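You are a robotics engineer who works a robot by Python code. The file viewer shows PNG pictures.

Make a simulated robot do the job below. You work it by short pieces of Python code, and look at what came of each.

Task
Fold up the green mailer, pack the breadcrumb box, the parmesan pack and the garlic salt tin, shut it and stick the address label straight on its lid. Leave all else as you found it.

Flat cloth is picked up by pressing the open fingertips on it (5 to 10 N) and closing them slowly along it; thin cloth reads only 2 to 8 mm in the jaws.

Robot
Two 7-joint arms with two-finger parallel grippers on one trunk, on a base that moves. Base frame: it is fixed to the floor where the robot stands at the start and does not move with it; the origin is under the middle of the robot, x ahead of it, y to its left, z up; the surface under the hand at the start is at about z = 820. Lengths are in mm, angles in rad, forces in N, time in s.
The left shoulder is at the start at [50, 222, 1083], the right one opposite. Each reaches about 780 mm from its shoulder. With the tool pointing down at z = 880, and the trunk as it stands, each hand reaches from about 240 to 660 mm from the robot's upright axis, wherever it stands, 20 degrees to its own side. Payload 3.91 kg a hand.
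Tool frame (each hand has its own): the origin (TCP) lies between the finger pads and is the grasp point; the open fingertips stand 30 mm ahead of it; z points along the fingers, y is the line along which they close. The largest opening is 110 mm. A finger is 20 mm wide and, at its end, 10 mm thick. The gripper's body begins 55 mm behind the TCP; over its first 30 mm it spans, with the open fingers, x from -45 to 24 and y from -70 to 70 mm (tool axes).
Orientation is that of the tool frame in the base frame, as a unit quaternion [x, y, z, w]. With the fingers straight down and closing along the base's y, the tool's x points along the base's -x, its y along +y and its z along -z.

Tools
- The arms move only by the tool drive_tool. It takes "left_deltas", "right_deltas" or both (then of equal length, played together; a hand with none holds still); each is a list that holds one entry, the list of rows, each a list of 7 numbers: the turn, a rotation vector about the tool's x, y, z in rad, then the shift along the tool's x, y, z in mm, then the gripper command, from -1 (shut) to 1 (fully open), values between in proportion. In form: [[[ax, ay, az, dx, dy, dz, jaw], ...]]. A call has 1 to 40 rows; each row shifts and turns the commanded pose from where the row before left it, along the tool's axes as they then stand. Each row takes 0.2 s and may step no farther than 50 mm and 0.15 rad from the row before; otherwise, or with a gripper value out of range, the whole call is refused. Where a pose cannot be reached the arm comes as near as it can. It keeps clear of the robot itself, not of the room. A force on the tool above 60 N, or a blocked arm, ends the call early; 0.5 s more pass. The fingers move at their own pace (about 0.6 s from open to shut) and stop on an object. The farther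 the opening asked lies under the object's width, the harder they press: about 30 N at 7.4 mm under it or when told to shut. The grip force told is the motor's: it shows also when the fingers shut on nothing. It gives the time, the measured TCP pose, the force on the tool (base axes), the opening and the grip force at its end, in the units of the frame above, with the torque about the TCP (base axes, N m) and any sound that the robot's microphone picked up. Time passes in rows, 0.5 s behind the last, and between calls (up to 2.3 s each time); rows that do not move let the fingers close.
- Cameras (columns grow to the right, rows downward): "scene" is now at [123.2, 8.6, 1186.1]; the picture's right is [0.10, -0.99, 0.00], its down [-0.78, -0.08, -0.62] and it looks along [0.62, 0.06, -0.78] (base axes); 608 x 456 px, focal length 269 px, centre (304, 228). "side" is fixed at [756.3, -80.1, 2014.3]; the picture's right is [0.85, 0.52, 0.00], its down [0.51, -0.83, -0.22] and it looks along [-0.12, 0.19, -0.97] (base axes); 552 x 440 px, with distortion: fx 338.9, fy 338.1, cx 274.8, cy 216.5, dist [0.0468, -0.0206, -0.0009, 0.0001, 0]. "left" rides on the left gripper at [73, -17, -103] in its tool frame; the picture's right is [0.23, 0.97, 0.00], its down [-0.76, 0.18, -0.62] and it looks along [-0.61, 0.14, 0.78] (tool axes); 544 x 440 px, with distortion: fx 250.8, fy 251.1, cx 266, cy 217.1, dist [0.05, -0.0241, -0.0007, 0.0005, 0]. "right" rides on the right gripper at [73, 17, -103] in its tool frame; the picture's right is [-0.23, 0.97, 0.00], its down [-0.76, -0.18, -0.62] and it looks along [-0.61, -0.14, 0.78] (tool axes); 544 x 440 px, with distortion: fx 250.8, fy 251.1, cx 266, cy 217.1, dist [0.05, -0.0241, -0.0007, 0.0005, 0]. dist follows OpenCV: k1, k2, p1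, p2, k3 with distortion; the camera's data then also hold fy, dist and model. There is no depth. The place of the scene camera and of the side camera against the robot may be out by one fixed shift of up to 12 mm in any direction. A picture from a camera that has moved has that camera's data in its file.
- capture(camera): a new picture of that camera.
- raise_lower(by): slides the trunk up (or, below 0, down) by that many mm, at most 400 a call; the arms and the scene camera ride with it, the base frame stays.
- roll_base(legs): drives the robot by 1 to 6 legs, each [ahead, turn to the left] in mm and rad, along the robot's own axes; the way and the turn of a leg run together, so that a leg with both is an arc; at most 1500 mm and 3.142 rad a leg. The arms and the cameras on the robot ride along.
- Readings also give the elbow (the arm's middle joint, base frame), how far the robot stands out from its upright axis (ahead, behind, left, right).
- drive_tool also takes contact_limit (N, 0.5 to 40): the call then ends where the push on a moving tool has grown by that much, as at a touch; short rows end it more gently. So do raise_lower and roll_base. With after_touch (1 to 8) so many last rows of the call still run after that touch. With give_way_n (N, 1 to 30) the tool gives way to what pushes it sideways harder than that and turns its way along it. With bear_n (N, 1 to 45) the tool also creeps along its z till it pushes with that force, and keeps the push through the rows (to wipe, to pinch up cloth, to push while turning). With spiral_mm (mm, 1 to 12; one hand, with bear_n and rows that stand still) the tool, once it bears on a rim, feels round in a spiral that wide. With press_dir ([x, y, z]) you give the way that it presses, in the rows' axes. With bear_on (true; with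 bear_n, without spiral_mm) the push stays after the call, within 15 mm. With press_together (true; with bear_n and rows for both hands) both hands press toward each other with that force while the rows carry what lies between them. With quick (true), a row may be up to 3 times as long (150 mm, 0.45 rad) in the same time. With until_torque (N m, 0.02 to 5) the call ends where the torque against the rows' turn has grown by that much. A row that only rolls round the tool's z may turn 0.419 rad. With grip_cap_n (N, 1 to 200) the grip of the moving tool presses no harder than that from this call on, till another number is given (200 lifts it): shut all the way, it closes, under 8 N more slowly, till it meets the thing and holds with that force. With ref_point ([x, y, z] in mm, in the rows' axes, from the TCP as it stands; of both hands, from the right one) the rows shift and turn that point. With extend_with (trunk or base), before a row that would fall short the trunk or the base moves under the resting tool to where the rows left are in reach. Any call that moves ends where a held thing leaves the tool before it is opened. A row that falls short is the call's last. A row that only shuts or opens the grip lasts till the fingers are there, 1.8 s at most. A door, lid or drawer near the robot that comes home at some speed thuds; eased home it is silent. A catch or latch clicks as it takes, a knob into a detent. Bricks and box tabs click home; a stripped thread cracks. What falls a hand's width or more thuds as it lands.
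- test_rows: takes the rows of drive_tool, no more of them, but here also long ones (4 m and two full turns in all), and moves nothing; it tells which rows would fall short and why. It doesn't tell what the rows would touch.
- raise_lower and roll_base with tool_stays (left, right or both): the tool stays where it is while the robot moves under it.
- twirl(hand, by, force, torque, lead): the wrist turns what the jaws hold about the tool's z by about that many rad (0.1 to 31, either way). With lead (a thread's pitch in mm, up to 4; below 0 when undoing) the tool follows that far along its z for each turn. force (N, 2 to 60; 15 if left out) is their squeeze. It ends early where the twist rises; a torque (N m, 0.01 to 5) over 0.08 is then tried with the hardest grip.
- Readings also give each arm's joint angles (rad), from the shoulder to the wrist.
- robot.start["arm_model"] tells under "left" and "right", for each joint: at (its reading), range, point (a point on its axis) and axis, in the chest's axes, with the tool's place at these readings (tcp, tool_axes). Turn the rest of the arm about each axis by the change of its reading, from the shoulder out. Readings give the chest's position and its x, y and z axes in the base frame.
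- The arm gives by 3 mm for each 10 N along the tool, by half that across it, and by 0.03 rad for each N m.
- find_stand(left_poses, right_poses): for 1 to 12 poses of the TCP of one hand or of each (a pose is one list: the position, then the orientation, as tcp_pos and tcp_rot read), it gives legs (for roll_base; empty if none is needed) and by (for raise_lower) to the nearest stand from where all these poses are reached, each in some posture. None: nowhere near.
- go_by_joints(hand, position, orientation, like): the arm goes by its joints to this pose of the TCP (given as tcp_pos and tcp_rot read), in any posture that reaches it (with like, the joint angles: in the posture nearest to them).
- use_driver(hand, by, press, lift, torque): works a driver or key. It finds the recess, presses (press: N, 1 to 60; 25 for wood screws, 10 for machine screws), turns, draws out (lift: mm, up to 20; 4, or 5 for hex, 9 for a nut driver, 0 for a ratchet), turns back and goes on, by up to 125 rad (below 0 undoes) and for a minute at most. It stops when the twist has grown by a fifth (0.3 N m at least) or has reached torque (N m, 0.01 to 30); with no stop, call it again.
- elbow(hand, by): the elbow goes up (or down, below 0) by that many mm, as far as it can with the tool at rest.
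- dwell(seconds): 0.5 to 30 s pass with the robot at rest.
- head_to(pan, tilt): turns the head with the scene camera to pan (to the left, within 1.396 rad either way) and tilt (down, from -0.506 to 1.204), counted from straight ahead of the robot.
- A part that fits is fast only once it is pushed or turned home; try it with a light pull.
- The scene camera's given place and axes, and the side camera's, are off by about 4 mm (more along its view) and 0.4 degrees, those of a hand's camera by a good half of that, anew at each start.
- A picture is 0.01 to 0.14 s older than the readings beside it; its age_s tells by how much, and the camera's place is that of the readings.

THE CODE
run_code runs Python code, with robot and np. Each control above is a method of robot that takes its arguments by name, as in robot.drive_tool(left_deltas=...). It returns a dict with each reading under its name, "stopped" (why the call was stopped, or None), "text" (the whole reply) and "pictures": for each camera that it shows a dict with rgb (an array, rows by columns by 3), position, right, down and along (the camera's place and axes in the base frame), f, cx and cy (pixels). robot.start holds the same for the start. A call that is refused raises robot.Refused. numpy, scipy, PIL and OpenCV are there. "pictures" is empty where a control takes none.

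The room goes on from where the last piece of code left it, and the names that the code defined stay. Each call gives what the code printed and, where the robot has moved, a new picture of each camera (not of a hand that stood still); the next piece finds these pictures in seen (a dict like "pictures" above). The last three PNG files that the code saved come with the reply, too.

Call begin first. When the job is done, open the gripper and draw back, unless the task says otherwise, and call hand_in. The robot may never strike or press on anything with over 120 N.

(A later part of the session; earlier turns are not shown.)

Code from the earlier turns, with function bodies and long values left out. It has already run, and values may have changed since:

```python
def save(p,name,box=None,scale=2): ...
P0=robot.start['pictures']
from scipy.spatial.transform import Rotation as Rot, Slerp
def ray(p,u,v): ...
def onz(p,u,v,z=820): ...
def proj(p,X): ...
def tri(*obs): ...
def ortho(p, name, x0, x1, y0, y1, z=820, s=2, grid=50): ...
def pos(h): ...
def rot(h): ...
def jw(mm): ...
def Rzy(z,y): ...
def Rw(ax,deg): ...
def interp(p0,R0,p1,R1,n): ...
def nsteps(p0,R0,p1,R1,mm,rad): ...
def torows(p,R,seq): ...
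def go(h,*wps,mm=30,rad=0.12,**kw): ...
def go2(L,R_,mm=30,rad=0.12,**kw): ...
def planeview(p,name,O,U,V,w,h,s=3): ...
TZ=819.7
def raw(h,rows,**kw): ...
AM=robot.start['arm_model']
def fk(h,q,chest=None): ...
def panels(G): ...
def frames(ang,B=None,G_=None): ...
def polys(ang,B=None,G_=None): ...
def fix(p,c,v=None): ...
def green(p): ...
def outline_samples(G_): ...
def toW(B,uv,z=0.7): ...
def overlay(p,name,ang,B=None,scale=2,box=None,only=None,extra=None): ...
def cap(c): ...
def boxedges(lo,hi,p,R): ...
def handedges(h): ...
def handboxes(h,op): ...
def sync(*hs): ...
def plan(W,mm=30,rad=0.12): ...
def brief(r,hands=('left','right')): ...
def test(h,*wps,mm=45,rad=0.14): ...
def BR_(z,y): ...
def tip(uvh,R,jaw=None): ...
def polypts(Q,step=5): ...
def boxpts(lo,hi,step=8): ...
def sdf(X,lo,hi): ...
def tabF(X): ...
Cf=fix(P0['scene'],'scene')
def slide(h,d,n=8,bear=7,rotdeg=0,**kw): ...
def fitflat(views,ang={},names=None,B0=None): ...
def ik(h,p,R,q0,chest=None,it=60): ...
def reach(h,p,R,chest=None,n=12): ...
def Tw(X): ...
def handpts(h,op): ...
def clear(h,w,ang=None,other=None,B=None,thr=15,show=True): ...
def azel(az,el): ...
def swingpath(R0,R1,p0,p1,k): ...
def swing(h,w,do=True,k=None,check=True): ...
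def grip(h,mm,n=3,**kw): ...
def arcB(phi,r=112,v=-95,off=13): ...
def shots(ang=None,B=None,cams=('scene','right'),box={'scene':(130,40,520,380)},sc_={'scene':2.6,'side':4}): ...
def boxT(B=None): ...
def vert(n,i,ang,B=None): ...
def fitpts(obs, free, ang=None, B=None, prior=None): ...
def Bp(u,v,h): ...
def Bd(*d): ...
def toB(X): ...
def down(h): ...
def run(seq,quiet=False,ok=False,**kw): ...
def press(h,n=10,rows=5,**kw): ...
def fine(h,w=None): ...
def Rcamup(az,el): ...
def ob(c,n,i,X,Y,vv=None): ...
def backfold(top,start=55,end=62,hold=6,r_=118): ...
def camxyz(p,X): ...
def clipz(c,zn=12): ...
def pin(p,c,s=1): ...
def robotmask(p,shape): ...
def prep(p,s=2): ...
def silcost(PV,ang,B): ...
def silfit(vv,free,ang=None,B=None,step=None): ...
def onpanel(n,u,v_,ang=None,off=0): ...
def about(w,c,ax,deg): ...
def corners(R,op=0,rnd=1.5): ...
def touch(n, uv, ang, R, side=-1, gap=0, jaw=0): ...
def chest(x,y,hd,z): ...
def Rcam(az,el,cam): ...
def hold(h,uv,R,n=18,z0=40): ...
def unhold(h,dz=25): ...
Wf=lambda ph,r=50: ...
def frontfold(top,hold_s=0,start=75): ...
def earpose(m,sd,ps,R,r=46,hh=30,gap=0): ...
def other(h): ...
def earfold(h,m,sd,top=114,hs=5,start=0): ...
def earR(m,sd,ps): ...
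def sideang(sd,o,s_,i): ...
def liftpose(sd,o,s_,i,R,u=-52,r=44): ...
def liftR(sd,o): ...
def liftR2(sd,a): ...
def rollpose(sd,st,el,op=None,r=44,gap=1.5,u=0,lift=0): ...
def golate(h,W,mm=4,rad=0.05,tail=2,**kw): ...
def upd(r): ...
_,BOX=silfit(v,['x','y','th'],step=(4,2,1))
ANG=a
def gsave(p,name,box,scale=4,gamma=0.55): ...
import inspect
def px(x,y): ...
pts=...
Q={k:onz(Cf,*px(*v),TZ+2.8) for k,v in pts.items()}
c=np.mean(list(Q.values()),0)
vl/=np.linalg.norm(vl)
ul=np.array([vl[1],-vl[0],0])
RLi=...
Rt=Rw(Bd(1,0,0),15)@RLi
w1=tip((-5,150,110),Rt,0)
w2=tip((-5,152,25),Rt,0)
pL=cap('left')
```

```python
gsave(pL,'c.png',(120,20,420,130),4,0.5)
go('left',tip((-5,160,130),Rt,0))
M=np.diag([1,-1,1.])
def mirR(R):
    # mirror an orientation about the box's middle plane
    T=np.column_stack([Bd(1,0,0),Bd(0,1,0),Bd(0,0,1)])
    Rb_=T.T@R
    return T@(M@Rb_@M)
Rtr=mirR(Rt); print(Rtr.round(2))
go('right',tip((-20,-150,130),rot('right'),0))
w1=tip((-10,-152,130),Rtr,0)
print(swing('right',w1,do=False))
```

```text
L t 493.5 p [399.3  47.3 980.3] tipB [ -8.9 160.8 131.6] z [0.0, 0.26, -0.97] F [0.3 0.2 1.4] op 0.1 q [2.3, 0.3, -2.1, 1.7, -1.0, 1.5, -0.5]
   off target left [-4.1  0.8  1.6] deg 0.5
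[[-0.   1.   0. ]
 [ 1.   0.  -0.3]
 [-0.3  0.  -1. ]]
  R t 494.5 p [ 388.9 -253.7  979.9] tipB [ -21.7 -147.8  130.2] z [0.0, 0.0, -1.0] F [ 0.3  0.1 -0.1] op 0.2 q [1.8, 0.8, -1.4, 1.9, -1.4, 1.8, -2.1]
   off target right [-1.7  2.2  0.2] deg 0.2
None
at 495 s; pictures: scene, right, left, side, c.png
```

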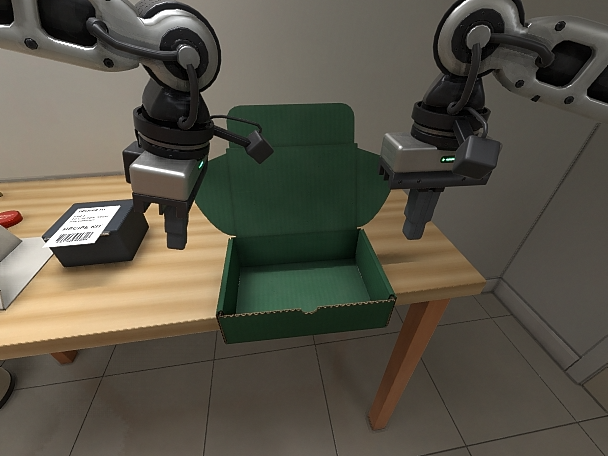

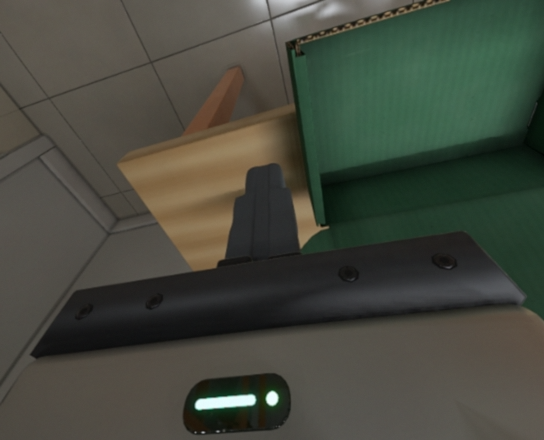

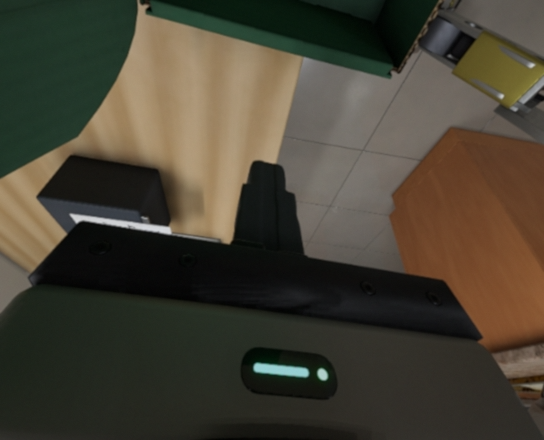

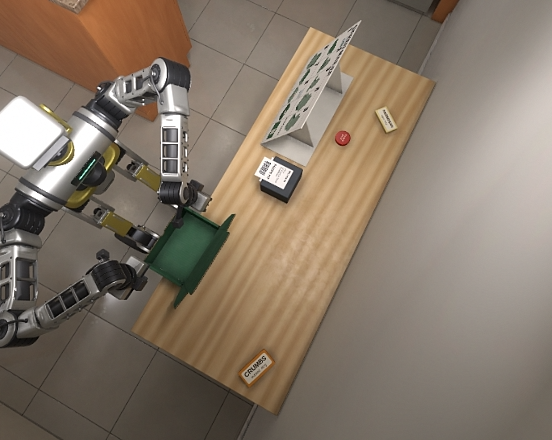

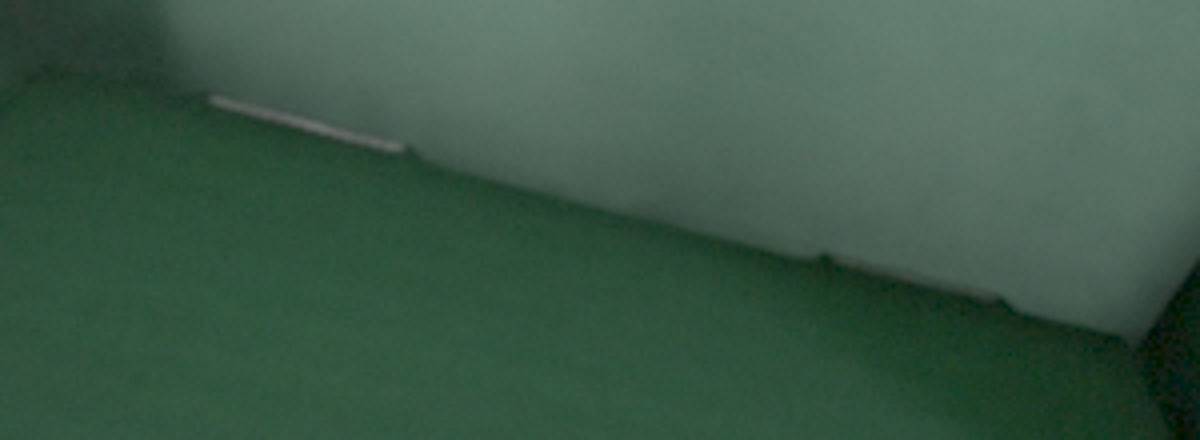

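```python
import dis
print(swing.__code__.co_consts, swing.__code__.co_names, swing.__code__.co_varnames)
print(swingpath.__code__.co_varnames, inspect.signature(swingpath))
R0=rot('right')
Wp=[]
for a_ in (-45,-90,-135,-180,-225,-270):
    Wp.append(tip((-40,-170,150),R0@Rot.from_rotvec([0,0,np.radians(a_)]).as_matrix(),0))
Wp.append(tip((-10,-152,130),Rtr,0))
for w in Wp: clear('right',w,ANG,other=other('right'))
print(test('right',*Wp)['text'])
```

```text
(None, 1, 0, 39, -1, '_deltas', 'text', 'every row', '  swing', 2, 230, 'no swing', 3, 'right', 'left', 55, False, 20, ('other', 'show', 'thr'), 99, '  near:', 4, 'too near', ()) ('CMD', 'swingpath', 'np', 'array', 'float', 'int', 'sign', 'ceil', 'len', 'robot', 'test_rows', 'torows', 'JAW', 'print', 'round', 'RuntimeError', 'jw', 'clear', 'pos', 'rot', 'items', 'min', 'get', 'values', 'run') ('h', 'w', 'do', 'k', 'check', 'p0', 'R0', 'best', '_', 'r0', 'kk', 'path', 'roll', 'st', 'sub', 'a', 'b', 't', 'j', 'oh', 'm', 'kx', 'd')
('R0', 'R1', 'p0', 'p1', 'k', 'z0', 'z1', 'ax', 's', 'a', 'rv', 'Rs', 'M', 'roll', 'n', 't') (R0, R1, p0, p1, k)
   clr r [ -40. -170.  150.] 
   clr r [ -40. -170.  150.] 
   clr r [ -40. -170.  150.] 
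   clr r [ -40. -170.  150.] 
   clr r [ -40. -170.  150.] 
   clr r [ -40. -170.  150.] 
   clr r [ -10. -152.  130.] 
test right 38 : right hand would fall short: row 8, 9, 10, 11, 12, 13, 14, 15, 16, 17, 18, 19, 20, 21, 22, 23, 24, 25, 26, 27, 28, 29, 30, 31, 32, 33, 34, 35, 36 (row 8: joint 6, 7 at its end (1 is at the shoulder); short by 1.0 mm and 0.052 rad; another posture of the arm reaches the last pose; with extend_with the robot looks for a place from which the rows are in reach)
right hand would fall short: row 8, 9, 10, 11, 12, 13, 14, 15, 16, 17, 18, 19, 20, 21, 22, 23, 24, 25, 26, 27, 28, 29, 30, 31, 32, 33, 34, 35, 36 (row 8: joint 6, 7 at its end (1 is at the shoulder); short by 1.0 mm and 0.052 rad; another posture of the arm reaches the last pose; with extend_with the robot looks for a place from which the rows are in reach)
at 495 s; pictures: scene, side
```

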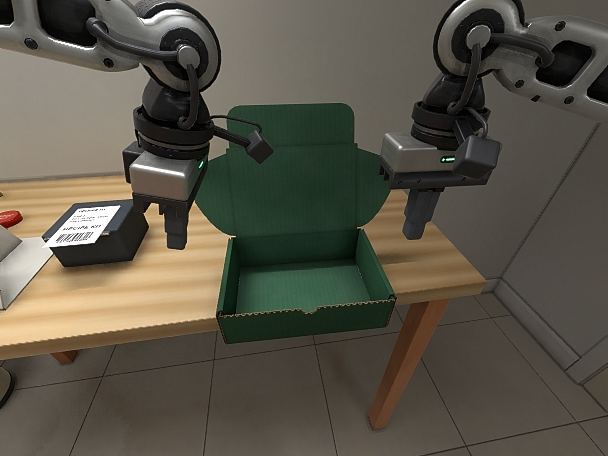

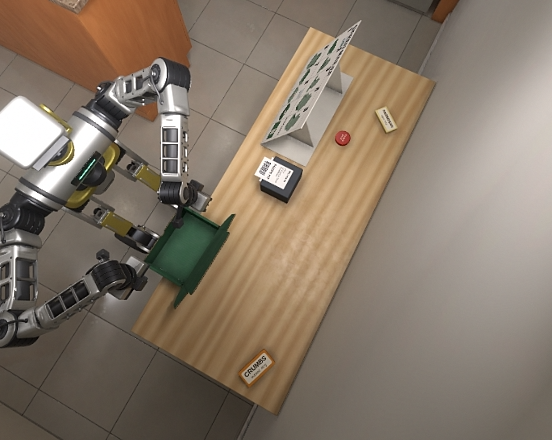

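```python
swing('right',w1)
w2=tip((-5,-154,25),Rtr,0)
clear('right',w2,ANG,other=other('right'))
go('right',w2)
pR=cap('right')
gsave(pR,'a.png',(0,0,544,300),2.4,0.55)
overlay(pR,'b.png',ANG,BOX,2)
gsave(pR,'c.png',(110,20,410,130),4,0.5)
```

```text
R t 498.1 p [ 398.9 -249.9  979.3] tipB [ -11.9 -151.8  130.6] z [-0.0, -0.26, -0.97] F [0.9 0.2 0.1] op 0.2 q [2.0, 0.7, -1.8, 1.8, -1.3, 1.8, -0.5]
   clr r [  -5. -154.   25.] fin/sr:15 fin/or:15
  R t 499.4 p [ 402.5 -251.2  873.4] tipB [  -8.3 -153.1   24.7] z [-0.0, -0.26, -0.97] F [0.3 0.  0.7] op 0.2 q [1.9, 0.7, -1.9, 1.9, -1.5, 1.6, -0.4]
   off target right [-3.2  0.8 -0.3] deg 0.3
at 499 s; pictures: scene, right, side, a.png, b.png, c.png
```

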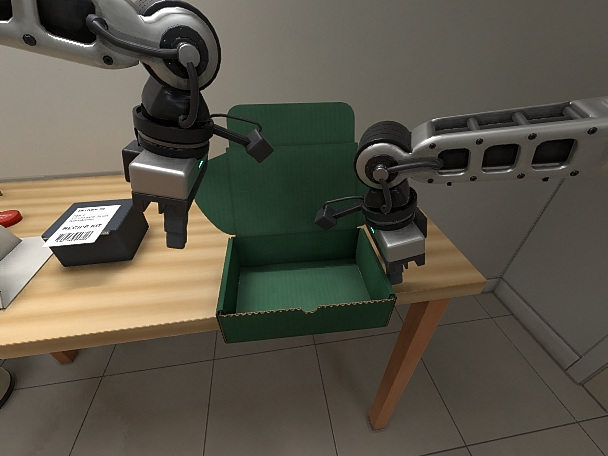

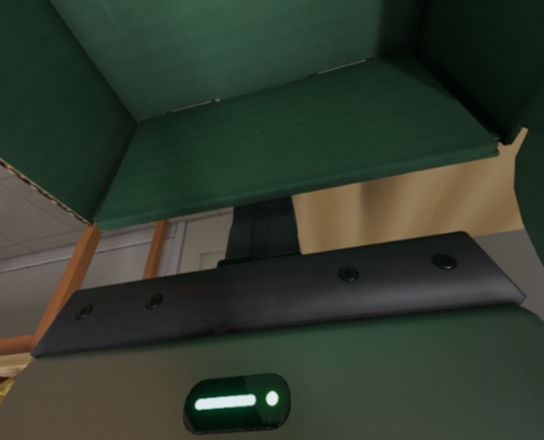

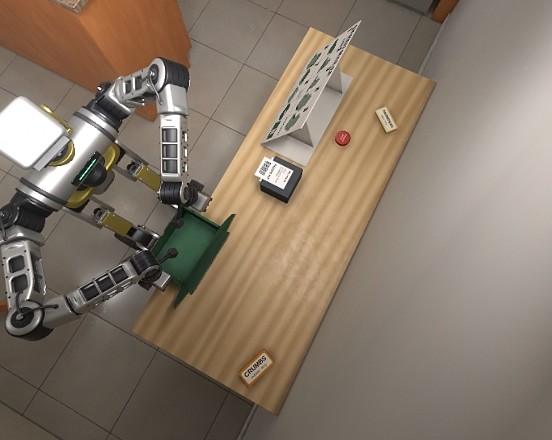

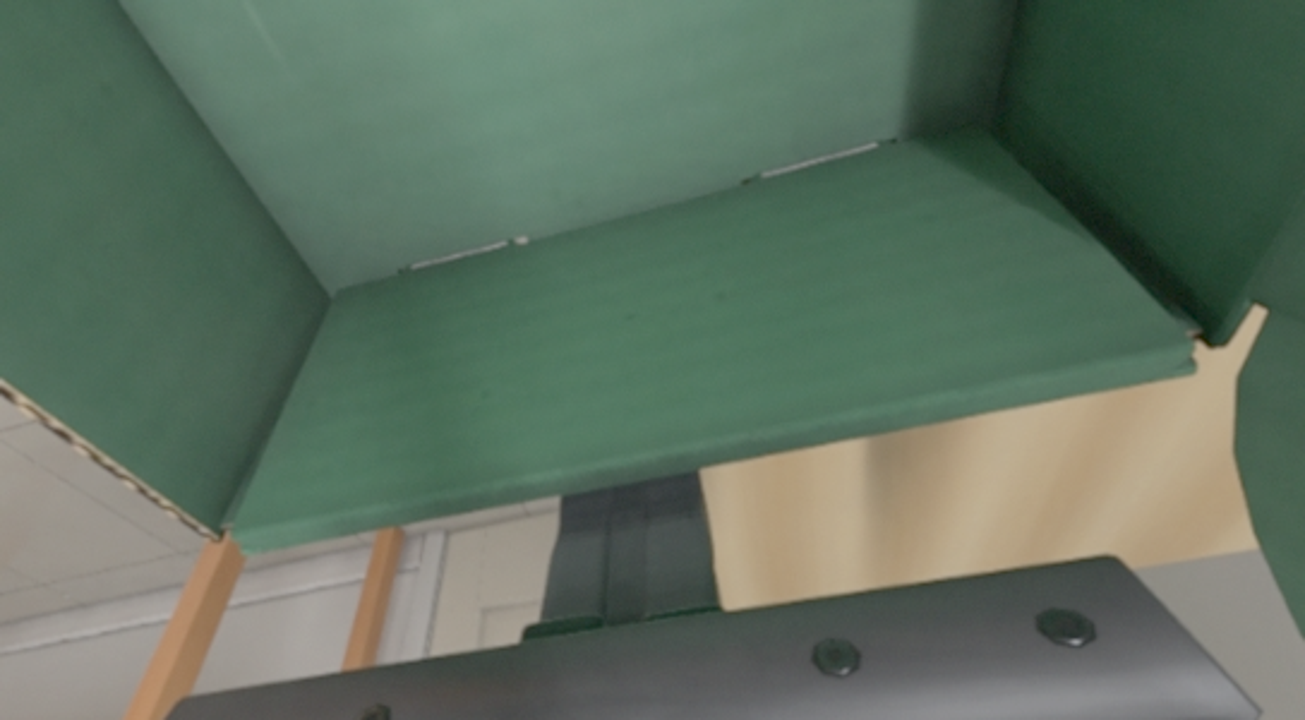

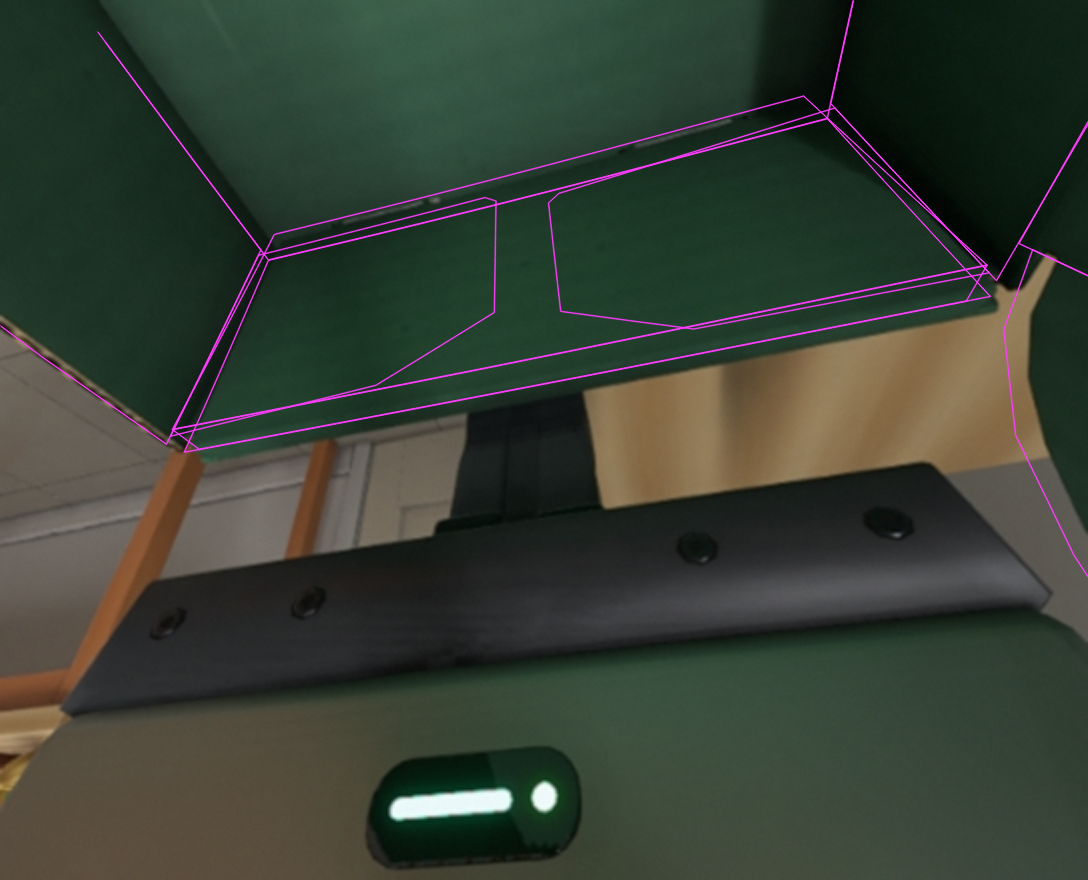

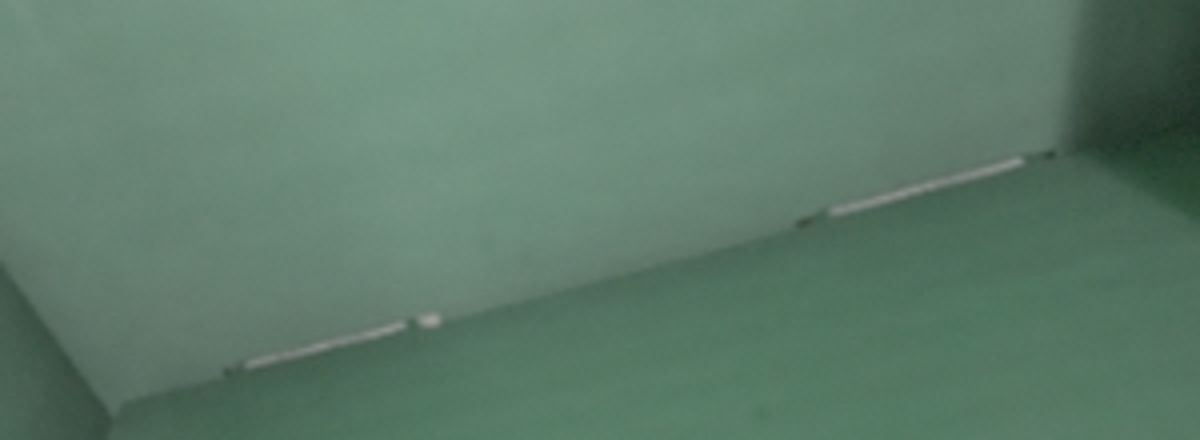

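```python
def fl(p,X,Y,s=2.4,h=2.8): return toB(onz(p,(X+.5)/s-.5,(Y+.5)/s-.5,TZ+h)).round(1)
print('cam L',toB(pL['position']).round(1),'cam R',toB(pR['position']).round(1))
print('left tabs',[fl(pL,*q) for q in [(415,108),(530,137),(785,203),(890,230)]])
print('left edge',[fl(pL,*q) for q in [(320,89),(650,172),(965,252)]])
print('right tabs',[fl(pR,*q) for q in [(878,146),(762,176),(508,243),(412,268)]])
print('right slots',[fl(pR,*q) for q in [(897,140),(743,183),(528,240),(400,272)]])
print('right edge',[fl(pR,*q) for q in [(985,125),(640,213),(338,290)]])
for hh in (70,72):
    print('L top outer',[fl(pL,*q,h=hh) for q in [(110,327),(1058,512)]],'R top outer',[fl(pR,*q,h=hh) for q in [(1195,372),(245,554)]])
print('front wall foot L',fl(pL,1140,0),fl(pL,975,245),' R',fl(pR,120,0),fl(pR,330,290))
```

```text
cam L [  8.   46.1 140.5] cam R [ 11.4 -47.7 132.3]
left tabs [array([ 49.1, 105.6,   2.8]), array([ 26.1, 105.3,   2.8]), array([-29.8, 105.2,   2.8]), array([-54.8, 105.4,   2.8])]
left edge [array([ 67.4, 106.8,   2.8]), array([  0.5, 105.9,   2.8]), array([-73.8, 106.2,   2.8])]
right tabs [array([  52.2, -111.1,    2.8]), array([  29.5, -110.9,    2.8]), array([ -25.6, -111.1,    2.8]), array([ -48.4, -111.3,    2.8])]
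right slots [array([  55.8, -111. ,    2.8]), array([  25.6, -111.3,    2.8]), array([ -21.1, -111.5,    2.8]), array([ -51.4, -111.5,    2.8])]
right edge [array([  72.3, -112.6,    2.8]), array([   3.8, -111.8,    2.8]), array([ -67.1, -112.1,    2.8])]
L top outer [array([ 74.3, 115.6,  70. ]), array([-79.3, 115.6,  70. ])] R top outer [array([  75.7, -118.5,   70. ]), array([ -71.5, -119.1,   70. ])]
L top outer [array([ 72.4, 113.7,  72. ]), array([-76.8, 113.6,  72. ])] R top outer [array([  73.7, -116.3,   72. ]), array([ -68.8, -116.8,   72. ])]
front wall foot L [-74.1  60.2   2.8] [-74.9 104.2   2.8]  R [-69.5 -59.    2.8] [ -68.9 -111.7    2.8]
at 499 s; pictures: none, as the robot has not moved
```

```python
go('right',tip((-10,-160,130),Rtr,0))
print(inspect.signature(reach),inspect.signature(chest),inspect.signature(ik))
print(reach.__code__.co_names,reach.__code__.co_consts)
CAMT={'left':(np.array([73,-17,-103.]),np.array([[0.23,0.97,0],[-0.76,0.18,-0.62],[-0.61,0.14,0.78]])),
      'right':(np.array([73,17,-103.]),np.array([[-0.23,0.97,0],[-0.76,-0.18,-0.62],[-0.61,-0.14,0.78]]))}
def lookpose(h,T,C,xdir,pix=(266,120)):
    c,A=CAMT[h]
    d=A[0]*(pix[0]-266)/251+A[1]*(pix[1]-217)/251+A[2]; d/=np.linalg.norm(d)
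    D=(T-C)/np.linalg.norm(T-C)
    Rr,_=Rot.align_vectors([D,xdir],[d,[1,0,0]],weights=[1e4,1])
    R=Rr.as_matrix()
    return (C-R@c,R,0)
print(reach('left',pos('left'),rot('left'),chest(-17.6,-61.6,0,1060)))
for j in AM['left']['joints'] if 'joints' in AM['left'] else []: print(j['range'])
```

```text
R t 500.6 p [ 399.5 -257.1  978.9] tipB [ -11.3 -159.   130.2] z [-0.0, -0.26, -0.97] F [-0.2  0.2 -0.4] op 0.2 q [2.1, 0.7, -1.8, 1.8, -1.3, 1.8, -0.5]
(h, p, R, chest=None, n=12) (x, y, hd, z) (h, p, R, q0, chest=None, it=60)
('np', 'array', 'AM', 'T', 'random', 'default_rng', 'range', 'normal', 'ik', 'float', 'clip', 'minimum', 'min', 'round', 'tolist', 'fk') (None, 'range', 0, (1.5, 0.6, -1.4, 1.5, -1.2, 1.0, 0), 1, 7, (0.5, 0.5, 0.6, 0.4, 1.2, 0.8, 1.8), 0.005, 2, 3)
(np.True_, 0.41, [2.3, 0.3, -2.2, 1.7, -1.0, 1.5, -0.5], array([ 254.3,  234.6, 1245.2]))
at 501 s; pictures: scene, right, side
```

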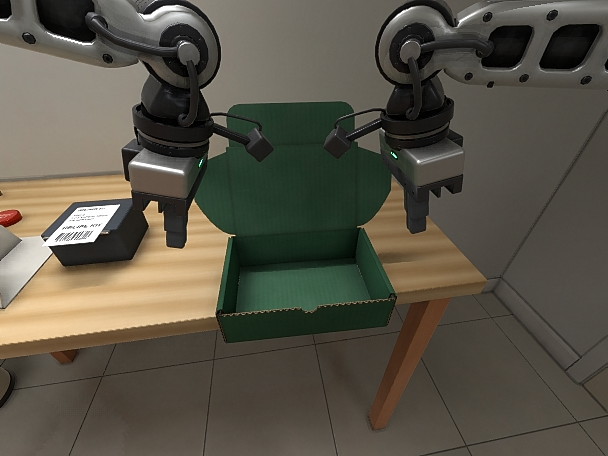

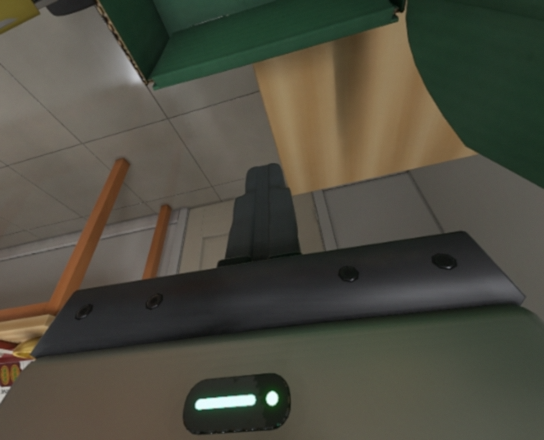

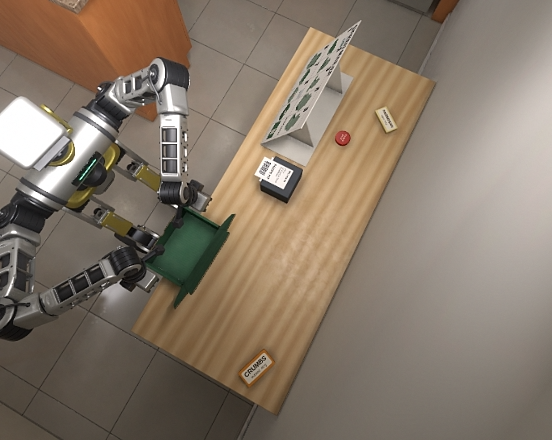

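```python
T=Bp(-40,108,0)
out=[]
for azd in (-90,-75,-60,-45,-30,0):
  for eld in (30,40,50):
    for dist in (170,220):
      D=np.array([np.cos(np.radians(azd))*np.cos(np.radians(eld)),np.sin(np.radians(azd))*np.cos(np.radians(eld)),np.sin(np.radians(eld))])
      Cc=T-dist*D
      w=lookpose('left',T,Cc,np.array([0,0,-1.]),pix=(266,200))
      tp=w[0]+30*w[1][:,2]
      rr=reach('left',w[0],w[1],chest(-17.6,-61.6,0,1060),n=6)
      print(azd,eld,dist,tp.round(0),w[1][:,2].round(2),rr[:3] if rr is not None else None)
```

```text
-90 30 170 [365.  11. 798.] [-0.1 -1.  -0.1] (np.True_, 0.97, [0.9, 0.9, -1.5, 1.5, -0.2, 1.0, 1.1])
-90 30 220 [365.  54. 773.] [-0.1 -1.  -0.1] (np.True_, 0.84, [1.0, 0.9, -1.6, 1.4, -0.1, 1.2, 1.0])
-90 40 170 [365.   7. 797.] [-0.1 -1.   0.1] (np.True_, 0.84, [0.9, 0.8, -1.6, 1.4, -0.0, 1.2, 0.9])
-90 40 220 [365.  45. 765.] [-0.1 -1.   0.1] (np.True_, 0.69, [0.9, 0.8, -1.6, 1.3, -0.0, 1.3, 0.9])
-90 50 170 [365.   3. 797.] [-0.1 -0.9  0.3] (np.True_, 0.69, [0.8, 0.7, -1.5, 1.3, 0.1, 1.3, 0.8])
-90 50 220 [365.  35. 759.] [-0.1 -0.9  0.3] (np.True_, 0.52, [0.8, 0.7, -1.5, 1.1, 0.0, 1.5, 0.8])
-75 30 170 [363.   9. 798.] [ 0.1 -1.  -0.1] (np.True_, 0.73, [0.2, 0.8, -0.6, 1.8, -0.8, 0.9, 1.5])
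-75 30 220 [352.  51. 773.] [ 0.1 -1.  -0.1] (np.True_, 0.81, [0.1, 0.9, -0.6, 1.7, -0.7, 1.0, 1.3])
-75 40 170 [364.   6. 797.] [ 0.1 -1.   0.1] (np.True_, 0.85, [0.1, 0.7, -0.6, 1.7, -0.7, 1.0, 1.3])
-75 40 220 [354.  43. 765.] [ 0.1 -1.   0.1] (np.True_, 0.97, [0.4, 0.9, -1.0, 1.5, -0.2, 1.0, 0.9])
-75 50 170 [365.   2. 797.] [ 0.1 -1.   0.3] (np.True_, 0.96, [0.7, 0.9, -1.4, 1.5, 0.2, 1.0, 0.6])
-75 50 220 [357.  33. 759.] [ 0.1 -1.   0.3] (np.True_, 0.81, [0.6, 0.8, -1.5, 1.4, 0.2, 1.2, 0.6])
-60 30 170 [361.   8. 798.] [ 0.4 -0.9 -0.1] (np.True_, 0.53, [-0.0, 0.8, -0.5, 2.0, -0.9, 0.5, 1.5])
-60 30 220 [340.  45. 773.] [ 0.4 -0.9 -0.1] (np.True_, 0.58, [-0.2, 0.9, -0.4, 1.9, -0.7, 0.7, 1.3])
-60 40 170 [363.   4. 797.] [ 0.4 -0.9  0.1] (np.True_, 0.66, [-0.1, 0.6, -0.4, 1.9, -0.8, 0.7, 1.3])
-60 40 220 [344.  37. 765.] [ 0.4 -0.9  0.1] (np.True_, 0.75, [-0.2, 0.7, -0.3, 1.8, -0.7, 0.9, 1.2])
-60 50 170 [365.   1. 797.] [ 0.3 -0.9  0.3] (np.True_, 0.81, [-0.1, 0.5, -0.3, 1.7, -0.7, 0.9, 1.1])
-60 50 220 [349.  29. 759.] [ 0.3 -0.9  0.3] (np.True_, 0.93, [0.5, 0.9, -1.5, 1.6, 0.5, 1.0, 0.2])
-45 30 170 [360.   5. 798.] [ 0.6 -0.8 -0.1] (np.True_, 0.38, [0.2, 1.0, -1.0, 2.1, 1.0, 0.2, -0.3])
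-45 30 220 [329.  36. 773.] [ 0.6 -0.8 -0.1] (np.True_, 0.4, [0.2, 1.2, -1.2, 2.1, 1.0, 0.4, -0.3])
-45 40 170 [363.   3. 797.] [ 0.6 -0.8  0.1] (np.True_, 0.51, [-0.3, 0.4, -0.2, 2.0, -1.1, 0.6, 1.4])
-45 40 220 [336.  30. 765.] [ 0.6 -0.8  0.1] (np.True_, 0.58, [0.3, 1.1, -1.3, 1.9, 0.8, 0.7, -0.2])
-45 50 170 [366.  -0. 797.] [ 0.6 -0.8  0.3] (np.True_, 0.67, [0.3, 0.9, -1.3, 1.8, 0.8, 0.7, -0.2])
-45 50 220 [343.  23. 759.] [ 0.6 -0.8  0.3] (np.True_, 0.77, [0.3, 0.9, -1.3, 1.7, 0.7, 0.9, -0.2])
-30 30 170 [359.   3. 798.] [ 0.8 -0.6 -0.1] (np.True_, 0.28, [-0.4, 0.6, -0.4, 2.2, 0.5, -0.1, -0.2])
-30 30 220 [322.  25. 773.] [ 0.8 -0.6 -0.1] (np.True_, 0.29, [-0.1, 1.0, -0.9, 2.2, 1.6, 0.5, -1.1])
-30 40 170 [363.   1. 797.] [ 0.8 -0.6  0.1] (np.True_, 0.42, [-0.0, 0.8, -0.9, 2.1, 1.3, 0.4, -0.8])
-30 40 220 [330.  20. 765.] [ 0.8 -0.6  0.1] (np.True_, 0.48, [-0.1, 0.9, -0.9, 2.0, 1.0, 0.6, -0.6])
-30 50 170 [366.  -1. 797.] [ 0.8 -0.6  0.3] (np.True_, 0.58, [-0.0, 0.8, -0.9, 1.9, 0.9, 0.6, -0.5])
-30 50 220 [338.  15. 759.] [ 0.8 -0.6  0.3] (np.True_, 0.68, [-0.0, 0.8, -1.1, 1.8, 0.9, 0.8, -0.5])
0 30 170 [360.  -2. 798.] [ 1.  -0.1 -0.1] (np.True_, 0.31, [-0.3, 0.3, -0.8, 2.2, 1.9, 0.7, -1.9])
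0 30 220 [317.  -2. 773.] [ 1.  -0.1 -0.1] (np.True_, 0.34, [-0.5, 0.4, -0.8, 2.2, 1.6, 0.7, -1.7])
0 40 170 [364.  -2. 797.] [ 1.  -0.1  0.1] (np.True_, 0.45, [-0.3, 0.4, -0.8, 2.1, 1.5, 0.7, -1.5])
0 40 220 [326.  -2. 765.] [ 1.  -0.1  0.1] (np.True_, 0.52, [-0.4, 0.4, -0.9, 2.0, 1.3, 0.8, -1.3])
0 50 170 [368.  -2. 797.] [ 0.9 -0.1  0.3] (np.True_, 0.6, [-0.2, 0.4, -0.9, 1.9, 1.2, 0.8, -1.2])
0 50 220 [336.  -2. 759.] [ 0.9 -0.1  0.3] (np.True_, 0.71, [-0.2, 0.4, -0.9, 1.8, 1.1, 1.0, -1.1])
at 501 s; pictures: none, as the robot has not moved
```

```python
azd,eld,dist=-52,45,235
D=np.array([np.cos(np.radians(azd))*np.cos(np.radians(eld)),np.sin(np.radians(azd))*np.cos(np.radians(eld)),np.sin(np.radians(eld))])
wlook=lookpose('left',T,T-dist*D,np.array([0,0,-1.]),pix=(310,200))
print(wlook[0].round(0),wlook[1].round(2)); clear('left',wlook,ANG,thr=40)
go('left',(np.array([290,110,1000.]),None,0))
wup=(np.array([270,100,920.]),wlook[1],0)
clear('left',wup,ANG,thr=40)
swing('left',wup)
wdn=(np.array([270,100,wlook[0][2]]),wlook[1],0)
clear('left',wdn,ANG,thr=40)
print(test('left',wdn,wlook)['text'])
```

```text
[301.  57. 750.] [[ 0.1  0.9  0.3]
 [-0.2  0.3 -0.9]
 [-1.   0.1  0.2]]
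   clr l [-98.3 135.7 -63. ] 
  L t 502.1 p [289.1 113.6 997.9] tipB [-118.6  227.9  149.2] z [0.0, 0.26, -0.97] F [-0.5  0.   0.4] op 0.1 q [2.6, 0.6, -2.1, 2.2, -1.0, 1.5, -0.3]
   off target left [-0.9  3.6 -2.1] deg 0.4
   clr l [-129.4  178.9  107.3] 
  swing left 0 2.81 left hand would fall short: row 12, 13, 14, 15, 16, 17, 18, 19, 20, 21, 22, 23, 24, 25 (row 12: joint 4 at its end (1 is at the shoulder); short by 5.0 mm and 0.14 rad; another posture of the arm reaches the last pose; with extend
  swing left -1 -3.47 left hand would fall short: row 13, 15 (row 13: joint 4 at its end (1 is at the shoulder); short by 3.0 mm and 0.07 rad; another posture of the arm reaches the last pose; with extend_with the robot looks for a place from which the
Traceback (most recent call last):
  File "code90", line 8, in <module>
    swing('left',wup)
    ~~~~~^^^^^^^^^^^^
  File "code16", line 17, in swing
    if best is None: raise RuntimeError('no swing')
                     ^^^^^^^^^^^^^^^^^^^^^^^^^^^^^^
RuntimeError: no swing
at 502 s; pictures: scene, left, side
```

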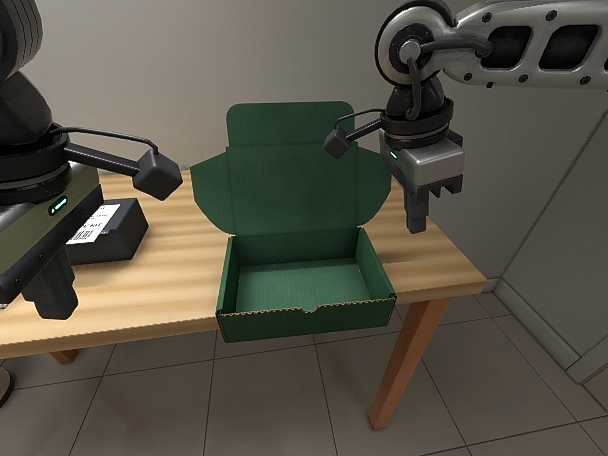

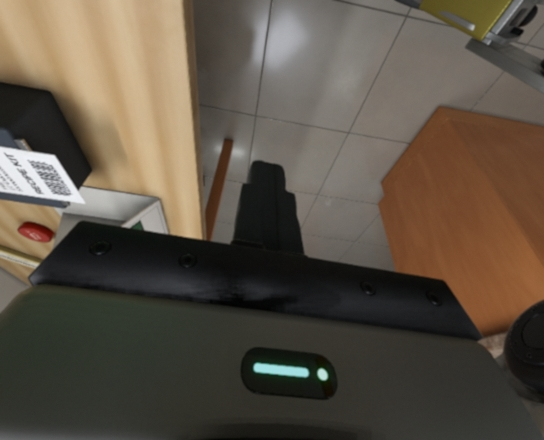

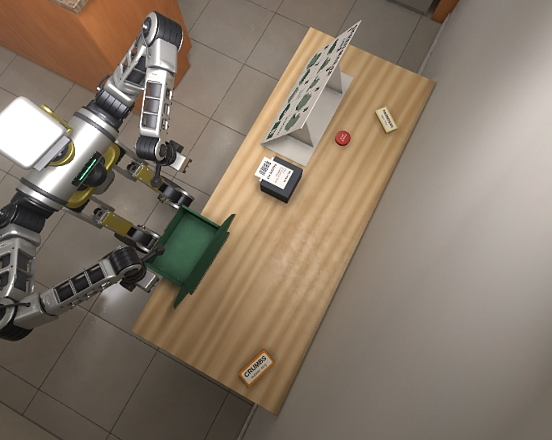

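```python
go('left',(np.array([262,140,880.]),None,0))
wdn=(np.array([268,110,790.]),wlook[1],0)
swing('left',wdn)
print(test('left',wlook)['text'])
```

```text
L t 503.5 p [259.6 143.2 879. ] tipB [-147.9  257.7   30.3] z [0.0, 0.26, -0.97] F [ 0.1 -0.6  0.8] op 0.1 q [2.2, 0.8, -2.2, 2.4, -1.4, 1.4, -0.1]
   off target left [-2.4  3.2 -1. ] deg 0.4
  swing left 0 2.81 left hand would fall short: row 4, 5, 6, 7, 8, 9, 10, 11, 12, 13, 14, 15, 16, 17, 18, 19, 20, 21, 22, 23, 24, 25 (row 4: joint 4 at its end (1 is at the shoulder); short by 4.0 mm and 0.14 rad; another posture of the arm reaches t
  swing left -1 -3.47 left hand would fall short: row 4, 5, 7 (row 4: joint 4 at its end (1 is at the shoulder); short by 3.0 mm and 0.07 rad; another posture of the arm reaches the last pose; with extend_with the robot looks for a place from which the
Traceback (most recent call last):
  File "code91", line 3, in <module>
    swing('left',wdn)
    ~~~~~^^^^^^^^^^^^
  File "code16", line 17, in swing
    if best is None: raise RuntimeError('no swing')
                     ^^^^^^^^^^^^^^^^^^^^^^^^^^^^^^
RuntimeError: no swing
at 503 s; pictures: scene, left, side
```

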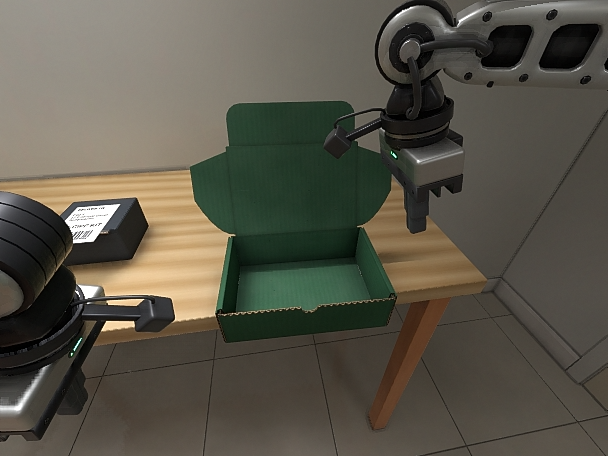

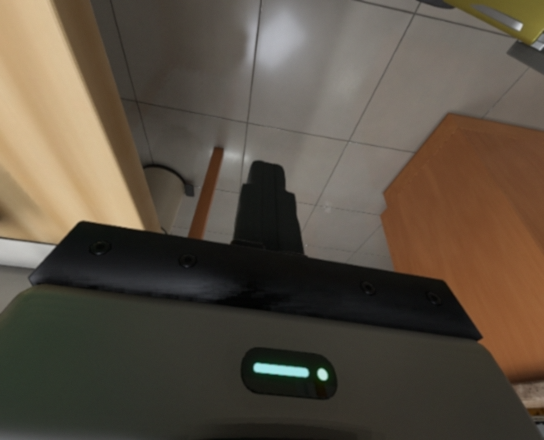

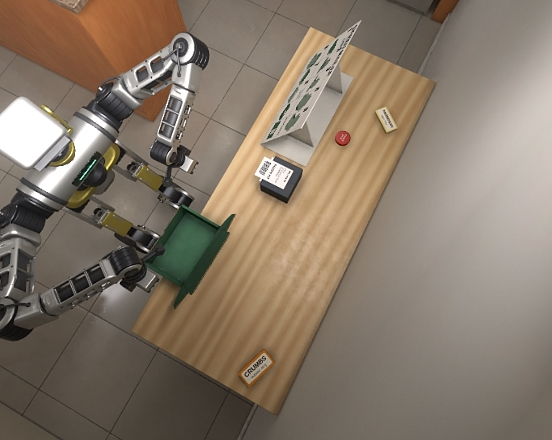

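```python
w=(np.array([255,230,790.]),rot('left'),0)
clear('left',w,ANG,thr=60)
go('left',w)
wdn=(np.array([262,170,760.]),wlook[1],0)
swing('left',wdn)
print(test('left',wlook)['text'])
```

```text
clr l [-151.8  344.6  -58.7] 
  L t 505.0 p [255.5 230.2 789.6] tipB [-151.3  344.8  -59.1] z [0.0, 0.26, -0.97] F [-0.1 -0.2  0.2] op 0.1 q [1.8, 1.2, -2.2, 2.4, -1.9, 1.5, -0.3]
  swing left 0 2.81 left hand would fall short: row 14, 15, 16, 17, 18, 19, 20, 21, 22, 23, 24, 25 (row 14: joint 3, 7 at its end (1 is at the shoulder); short by 3.0 mm and 0.14 rad; another posture of the arm reaches the last pose; with extend_with
  L t 511.3 p [259.8 170.2 760.1] tipB [-139.3  249.2  -52.4] z [0.28, -0.93, 0.24] F [0.9 0.3 0.9] op 0.1 q [1.0, 1.2, -2.2, 1.7, 0.6, 1.4, 0.1]
test left 3 : every row is in reach
every row is in reach
at 511 s; pictures: scene, left, side
```

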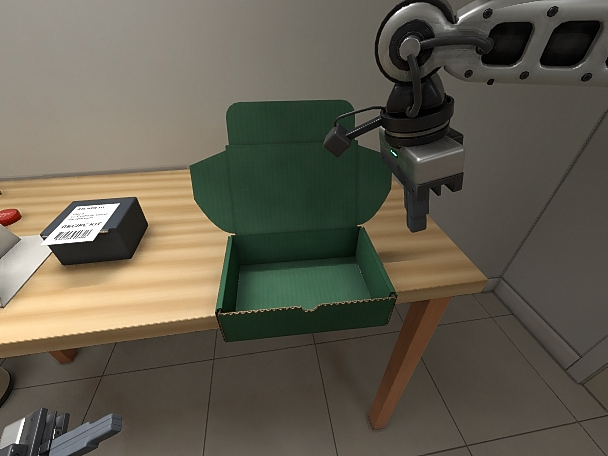

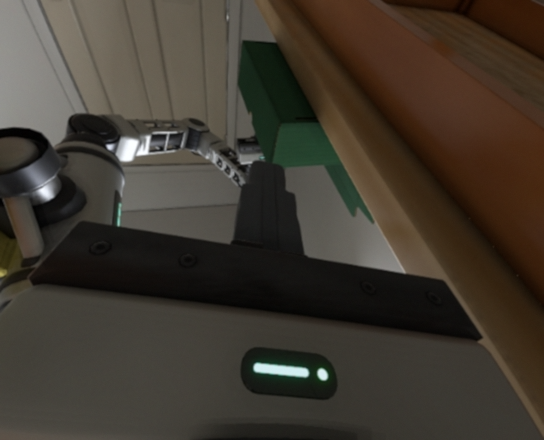

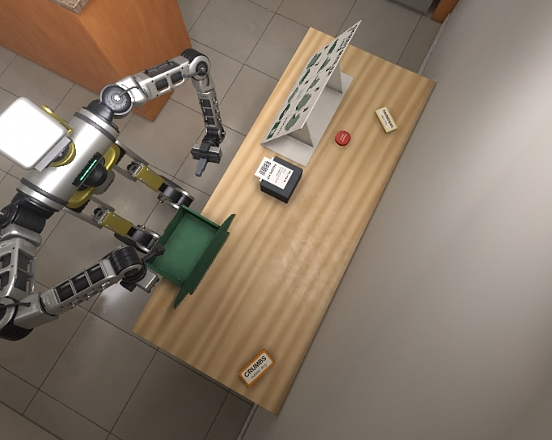

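```python
go('left',(wlook[0]+np.array([-5,0,12]),wlook[1],0))
pU=cap('left')
q=proj(pU,Bp(-40,108,0)); print(q)
x,y=[int(t) for t in np.ravel(q)[:2]]
gsave(pU,'a.png',(x-60,y-50,x+60,y+50),8,0.45)
go('left',(wlook[0]+np.array([-5,-110,12]),wlook[1],0))
pU2=cap('left')
gsave(pU2,'b.png',(150,0,450,260),4,0.45)
```

```text
L t 512.5 p [295.9  58.4 762.2] tipB [-104.   137.1  -50.3] z [0.29, -0.93, 0.24] F [ 0.4 -0.8 -0.2] op 0.1 q [0.9, 1.0, -2.1, 1.8, 0.7, 1.1, -0.0]
[[319.2 185.8]]
  L t 513.7 p [293.9 -51.7 762.9] tipB [-106.8   27.   -49.6] z [0.29, -0.93, 0.24] F [0.5 0.6 0. ] op 0.1 q [0.8, 0.8, -1.9, 1.8, 0.9, 0.9, -0.3]
   off target left [-2.5  1.3  1.2] deg 0.5
at 514 s; pictures: scene, left, side, a.png, b.png
```

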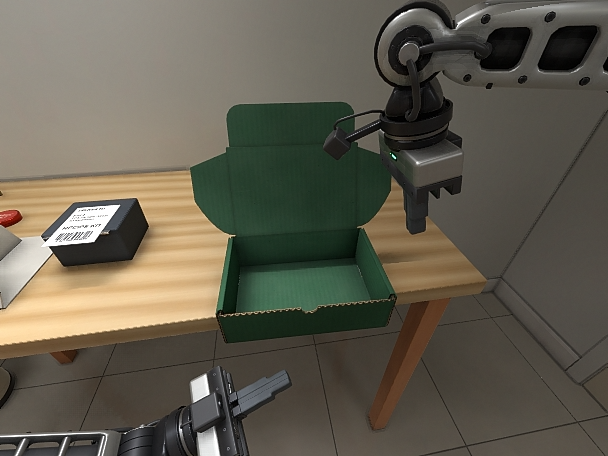

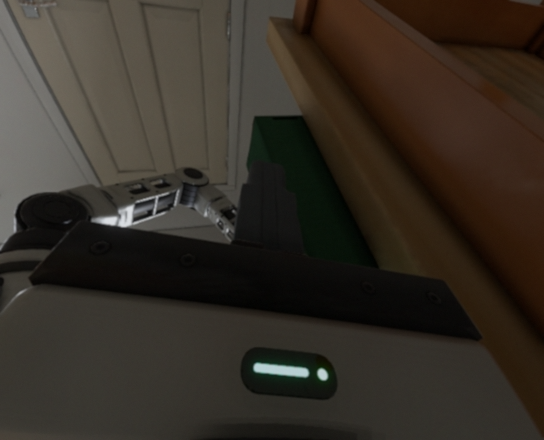

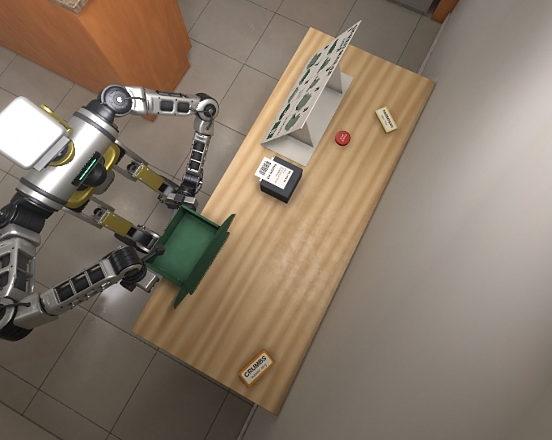

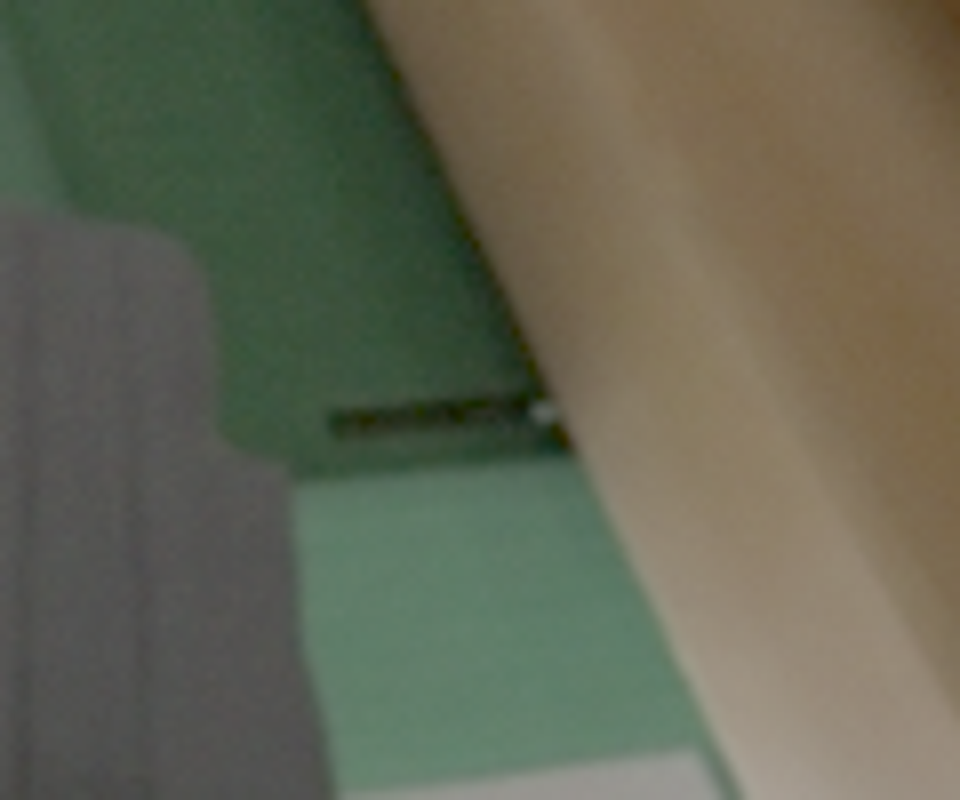

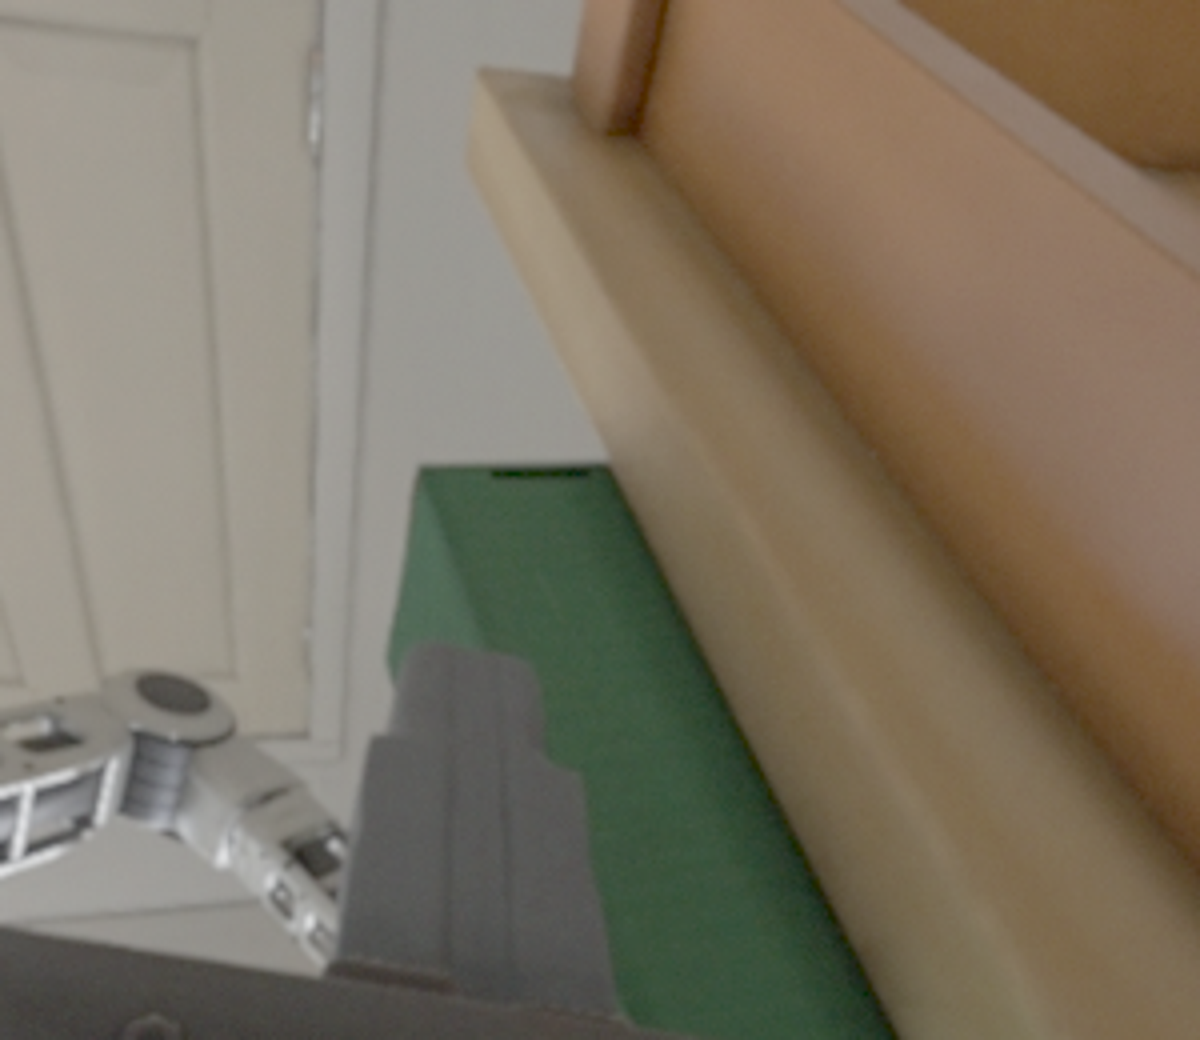

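```python
def Dv(azd,eld): return np.array([np.cos(np.radians(azd))*np.cos(np.radians(eld)),np.sin(np.radians(azd))*np.cos(np.radians(eld)),np.sin(np.radians(eld))])
go('left',(wlook[0]+np.array([-5,0,0]),wlook[1],0),quiet=True)
views_=[]
for azd,eld,dist,pix in [(-62,66,195,(315,205)),(-70,50,185,(315,205))]:
    w=lookpose('left',T,T-dist*Dv(azd,eld),np.array([0,-0.3,-1.]),pix=pix)
    print((w[0]+30*w[1][:,2]).round(0)); c_=clear('left',w,ANG,thr=40)
    print(test('left',w)['text'][:200])
    views_.append(w)
```

```text
off target left [-1.2  1.8  1.5] deg 0.4
[329.   4. 778.]
   clr l [-79.3 110.8 -41.2] body/table:8 fin/table:33 tip/base:33 tip/ol:33 tip/F:33 tip/il:35 tip/eFl:36 tip/table:38 wrist/table:40
test left 4 : every row is in reach
every row is in reach
[330.  12. 791.]
   clr l [-79.1 117.9 -28.3] body/table:-19 wrist/table:-5 joint/table:2 tip/ol:20 tip/base:20 tip/F:21 fin/table:22 tip/il:23 tip/eFl:23 tip/table:35 fin/base:39 fin/ol:39
test left 4 : every row is in reach
every row is in reach
at 515 s; pictures: scene, left, side
```

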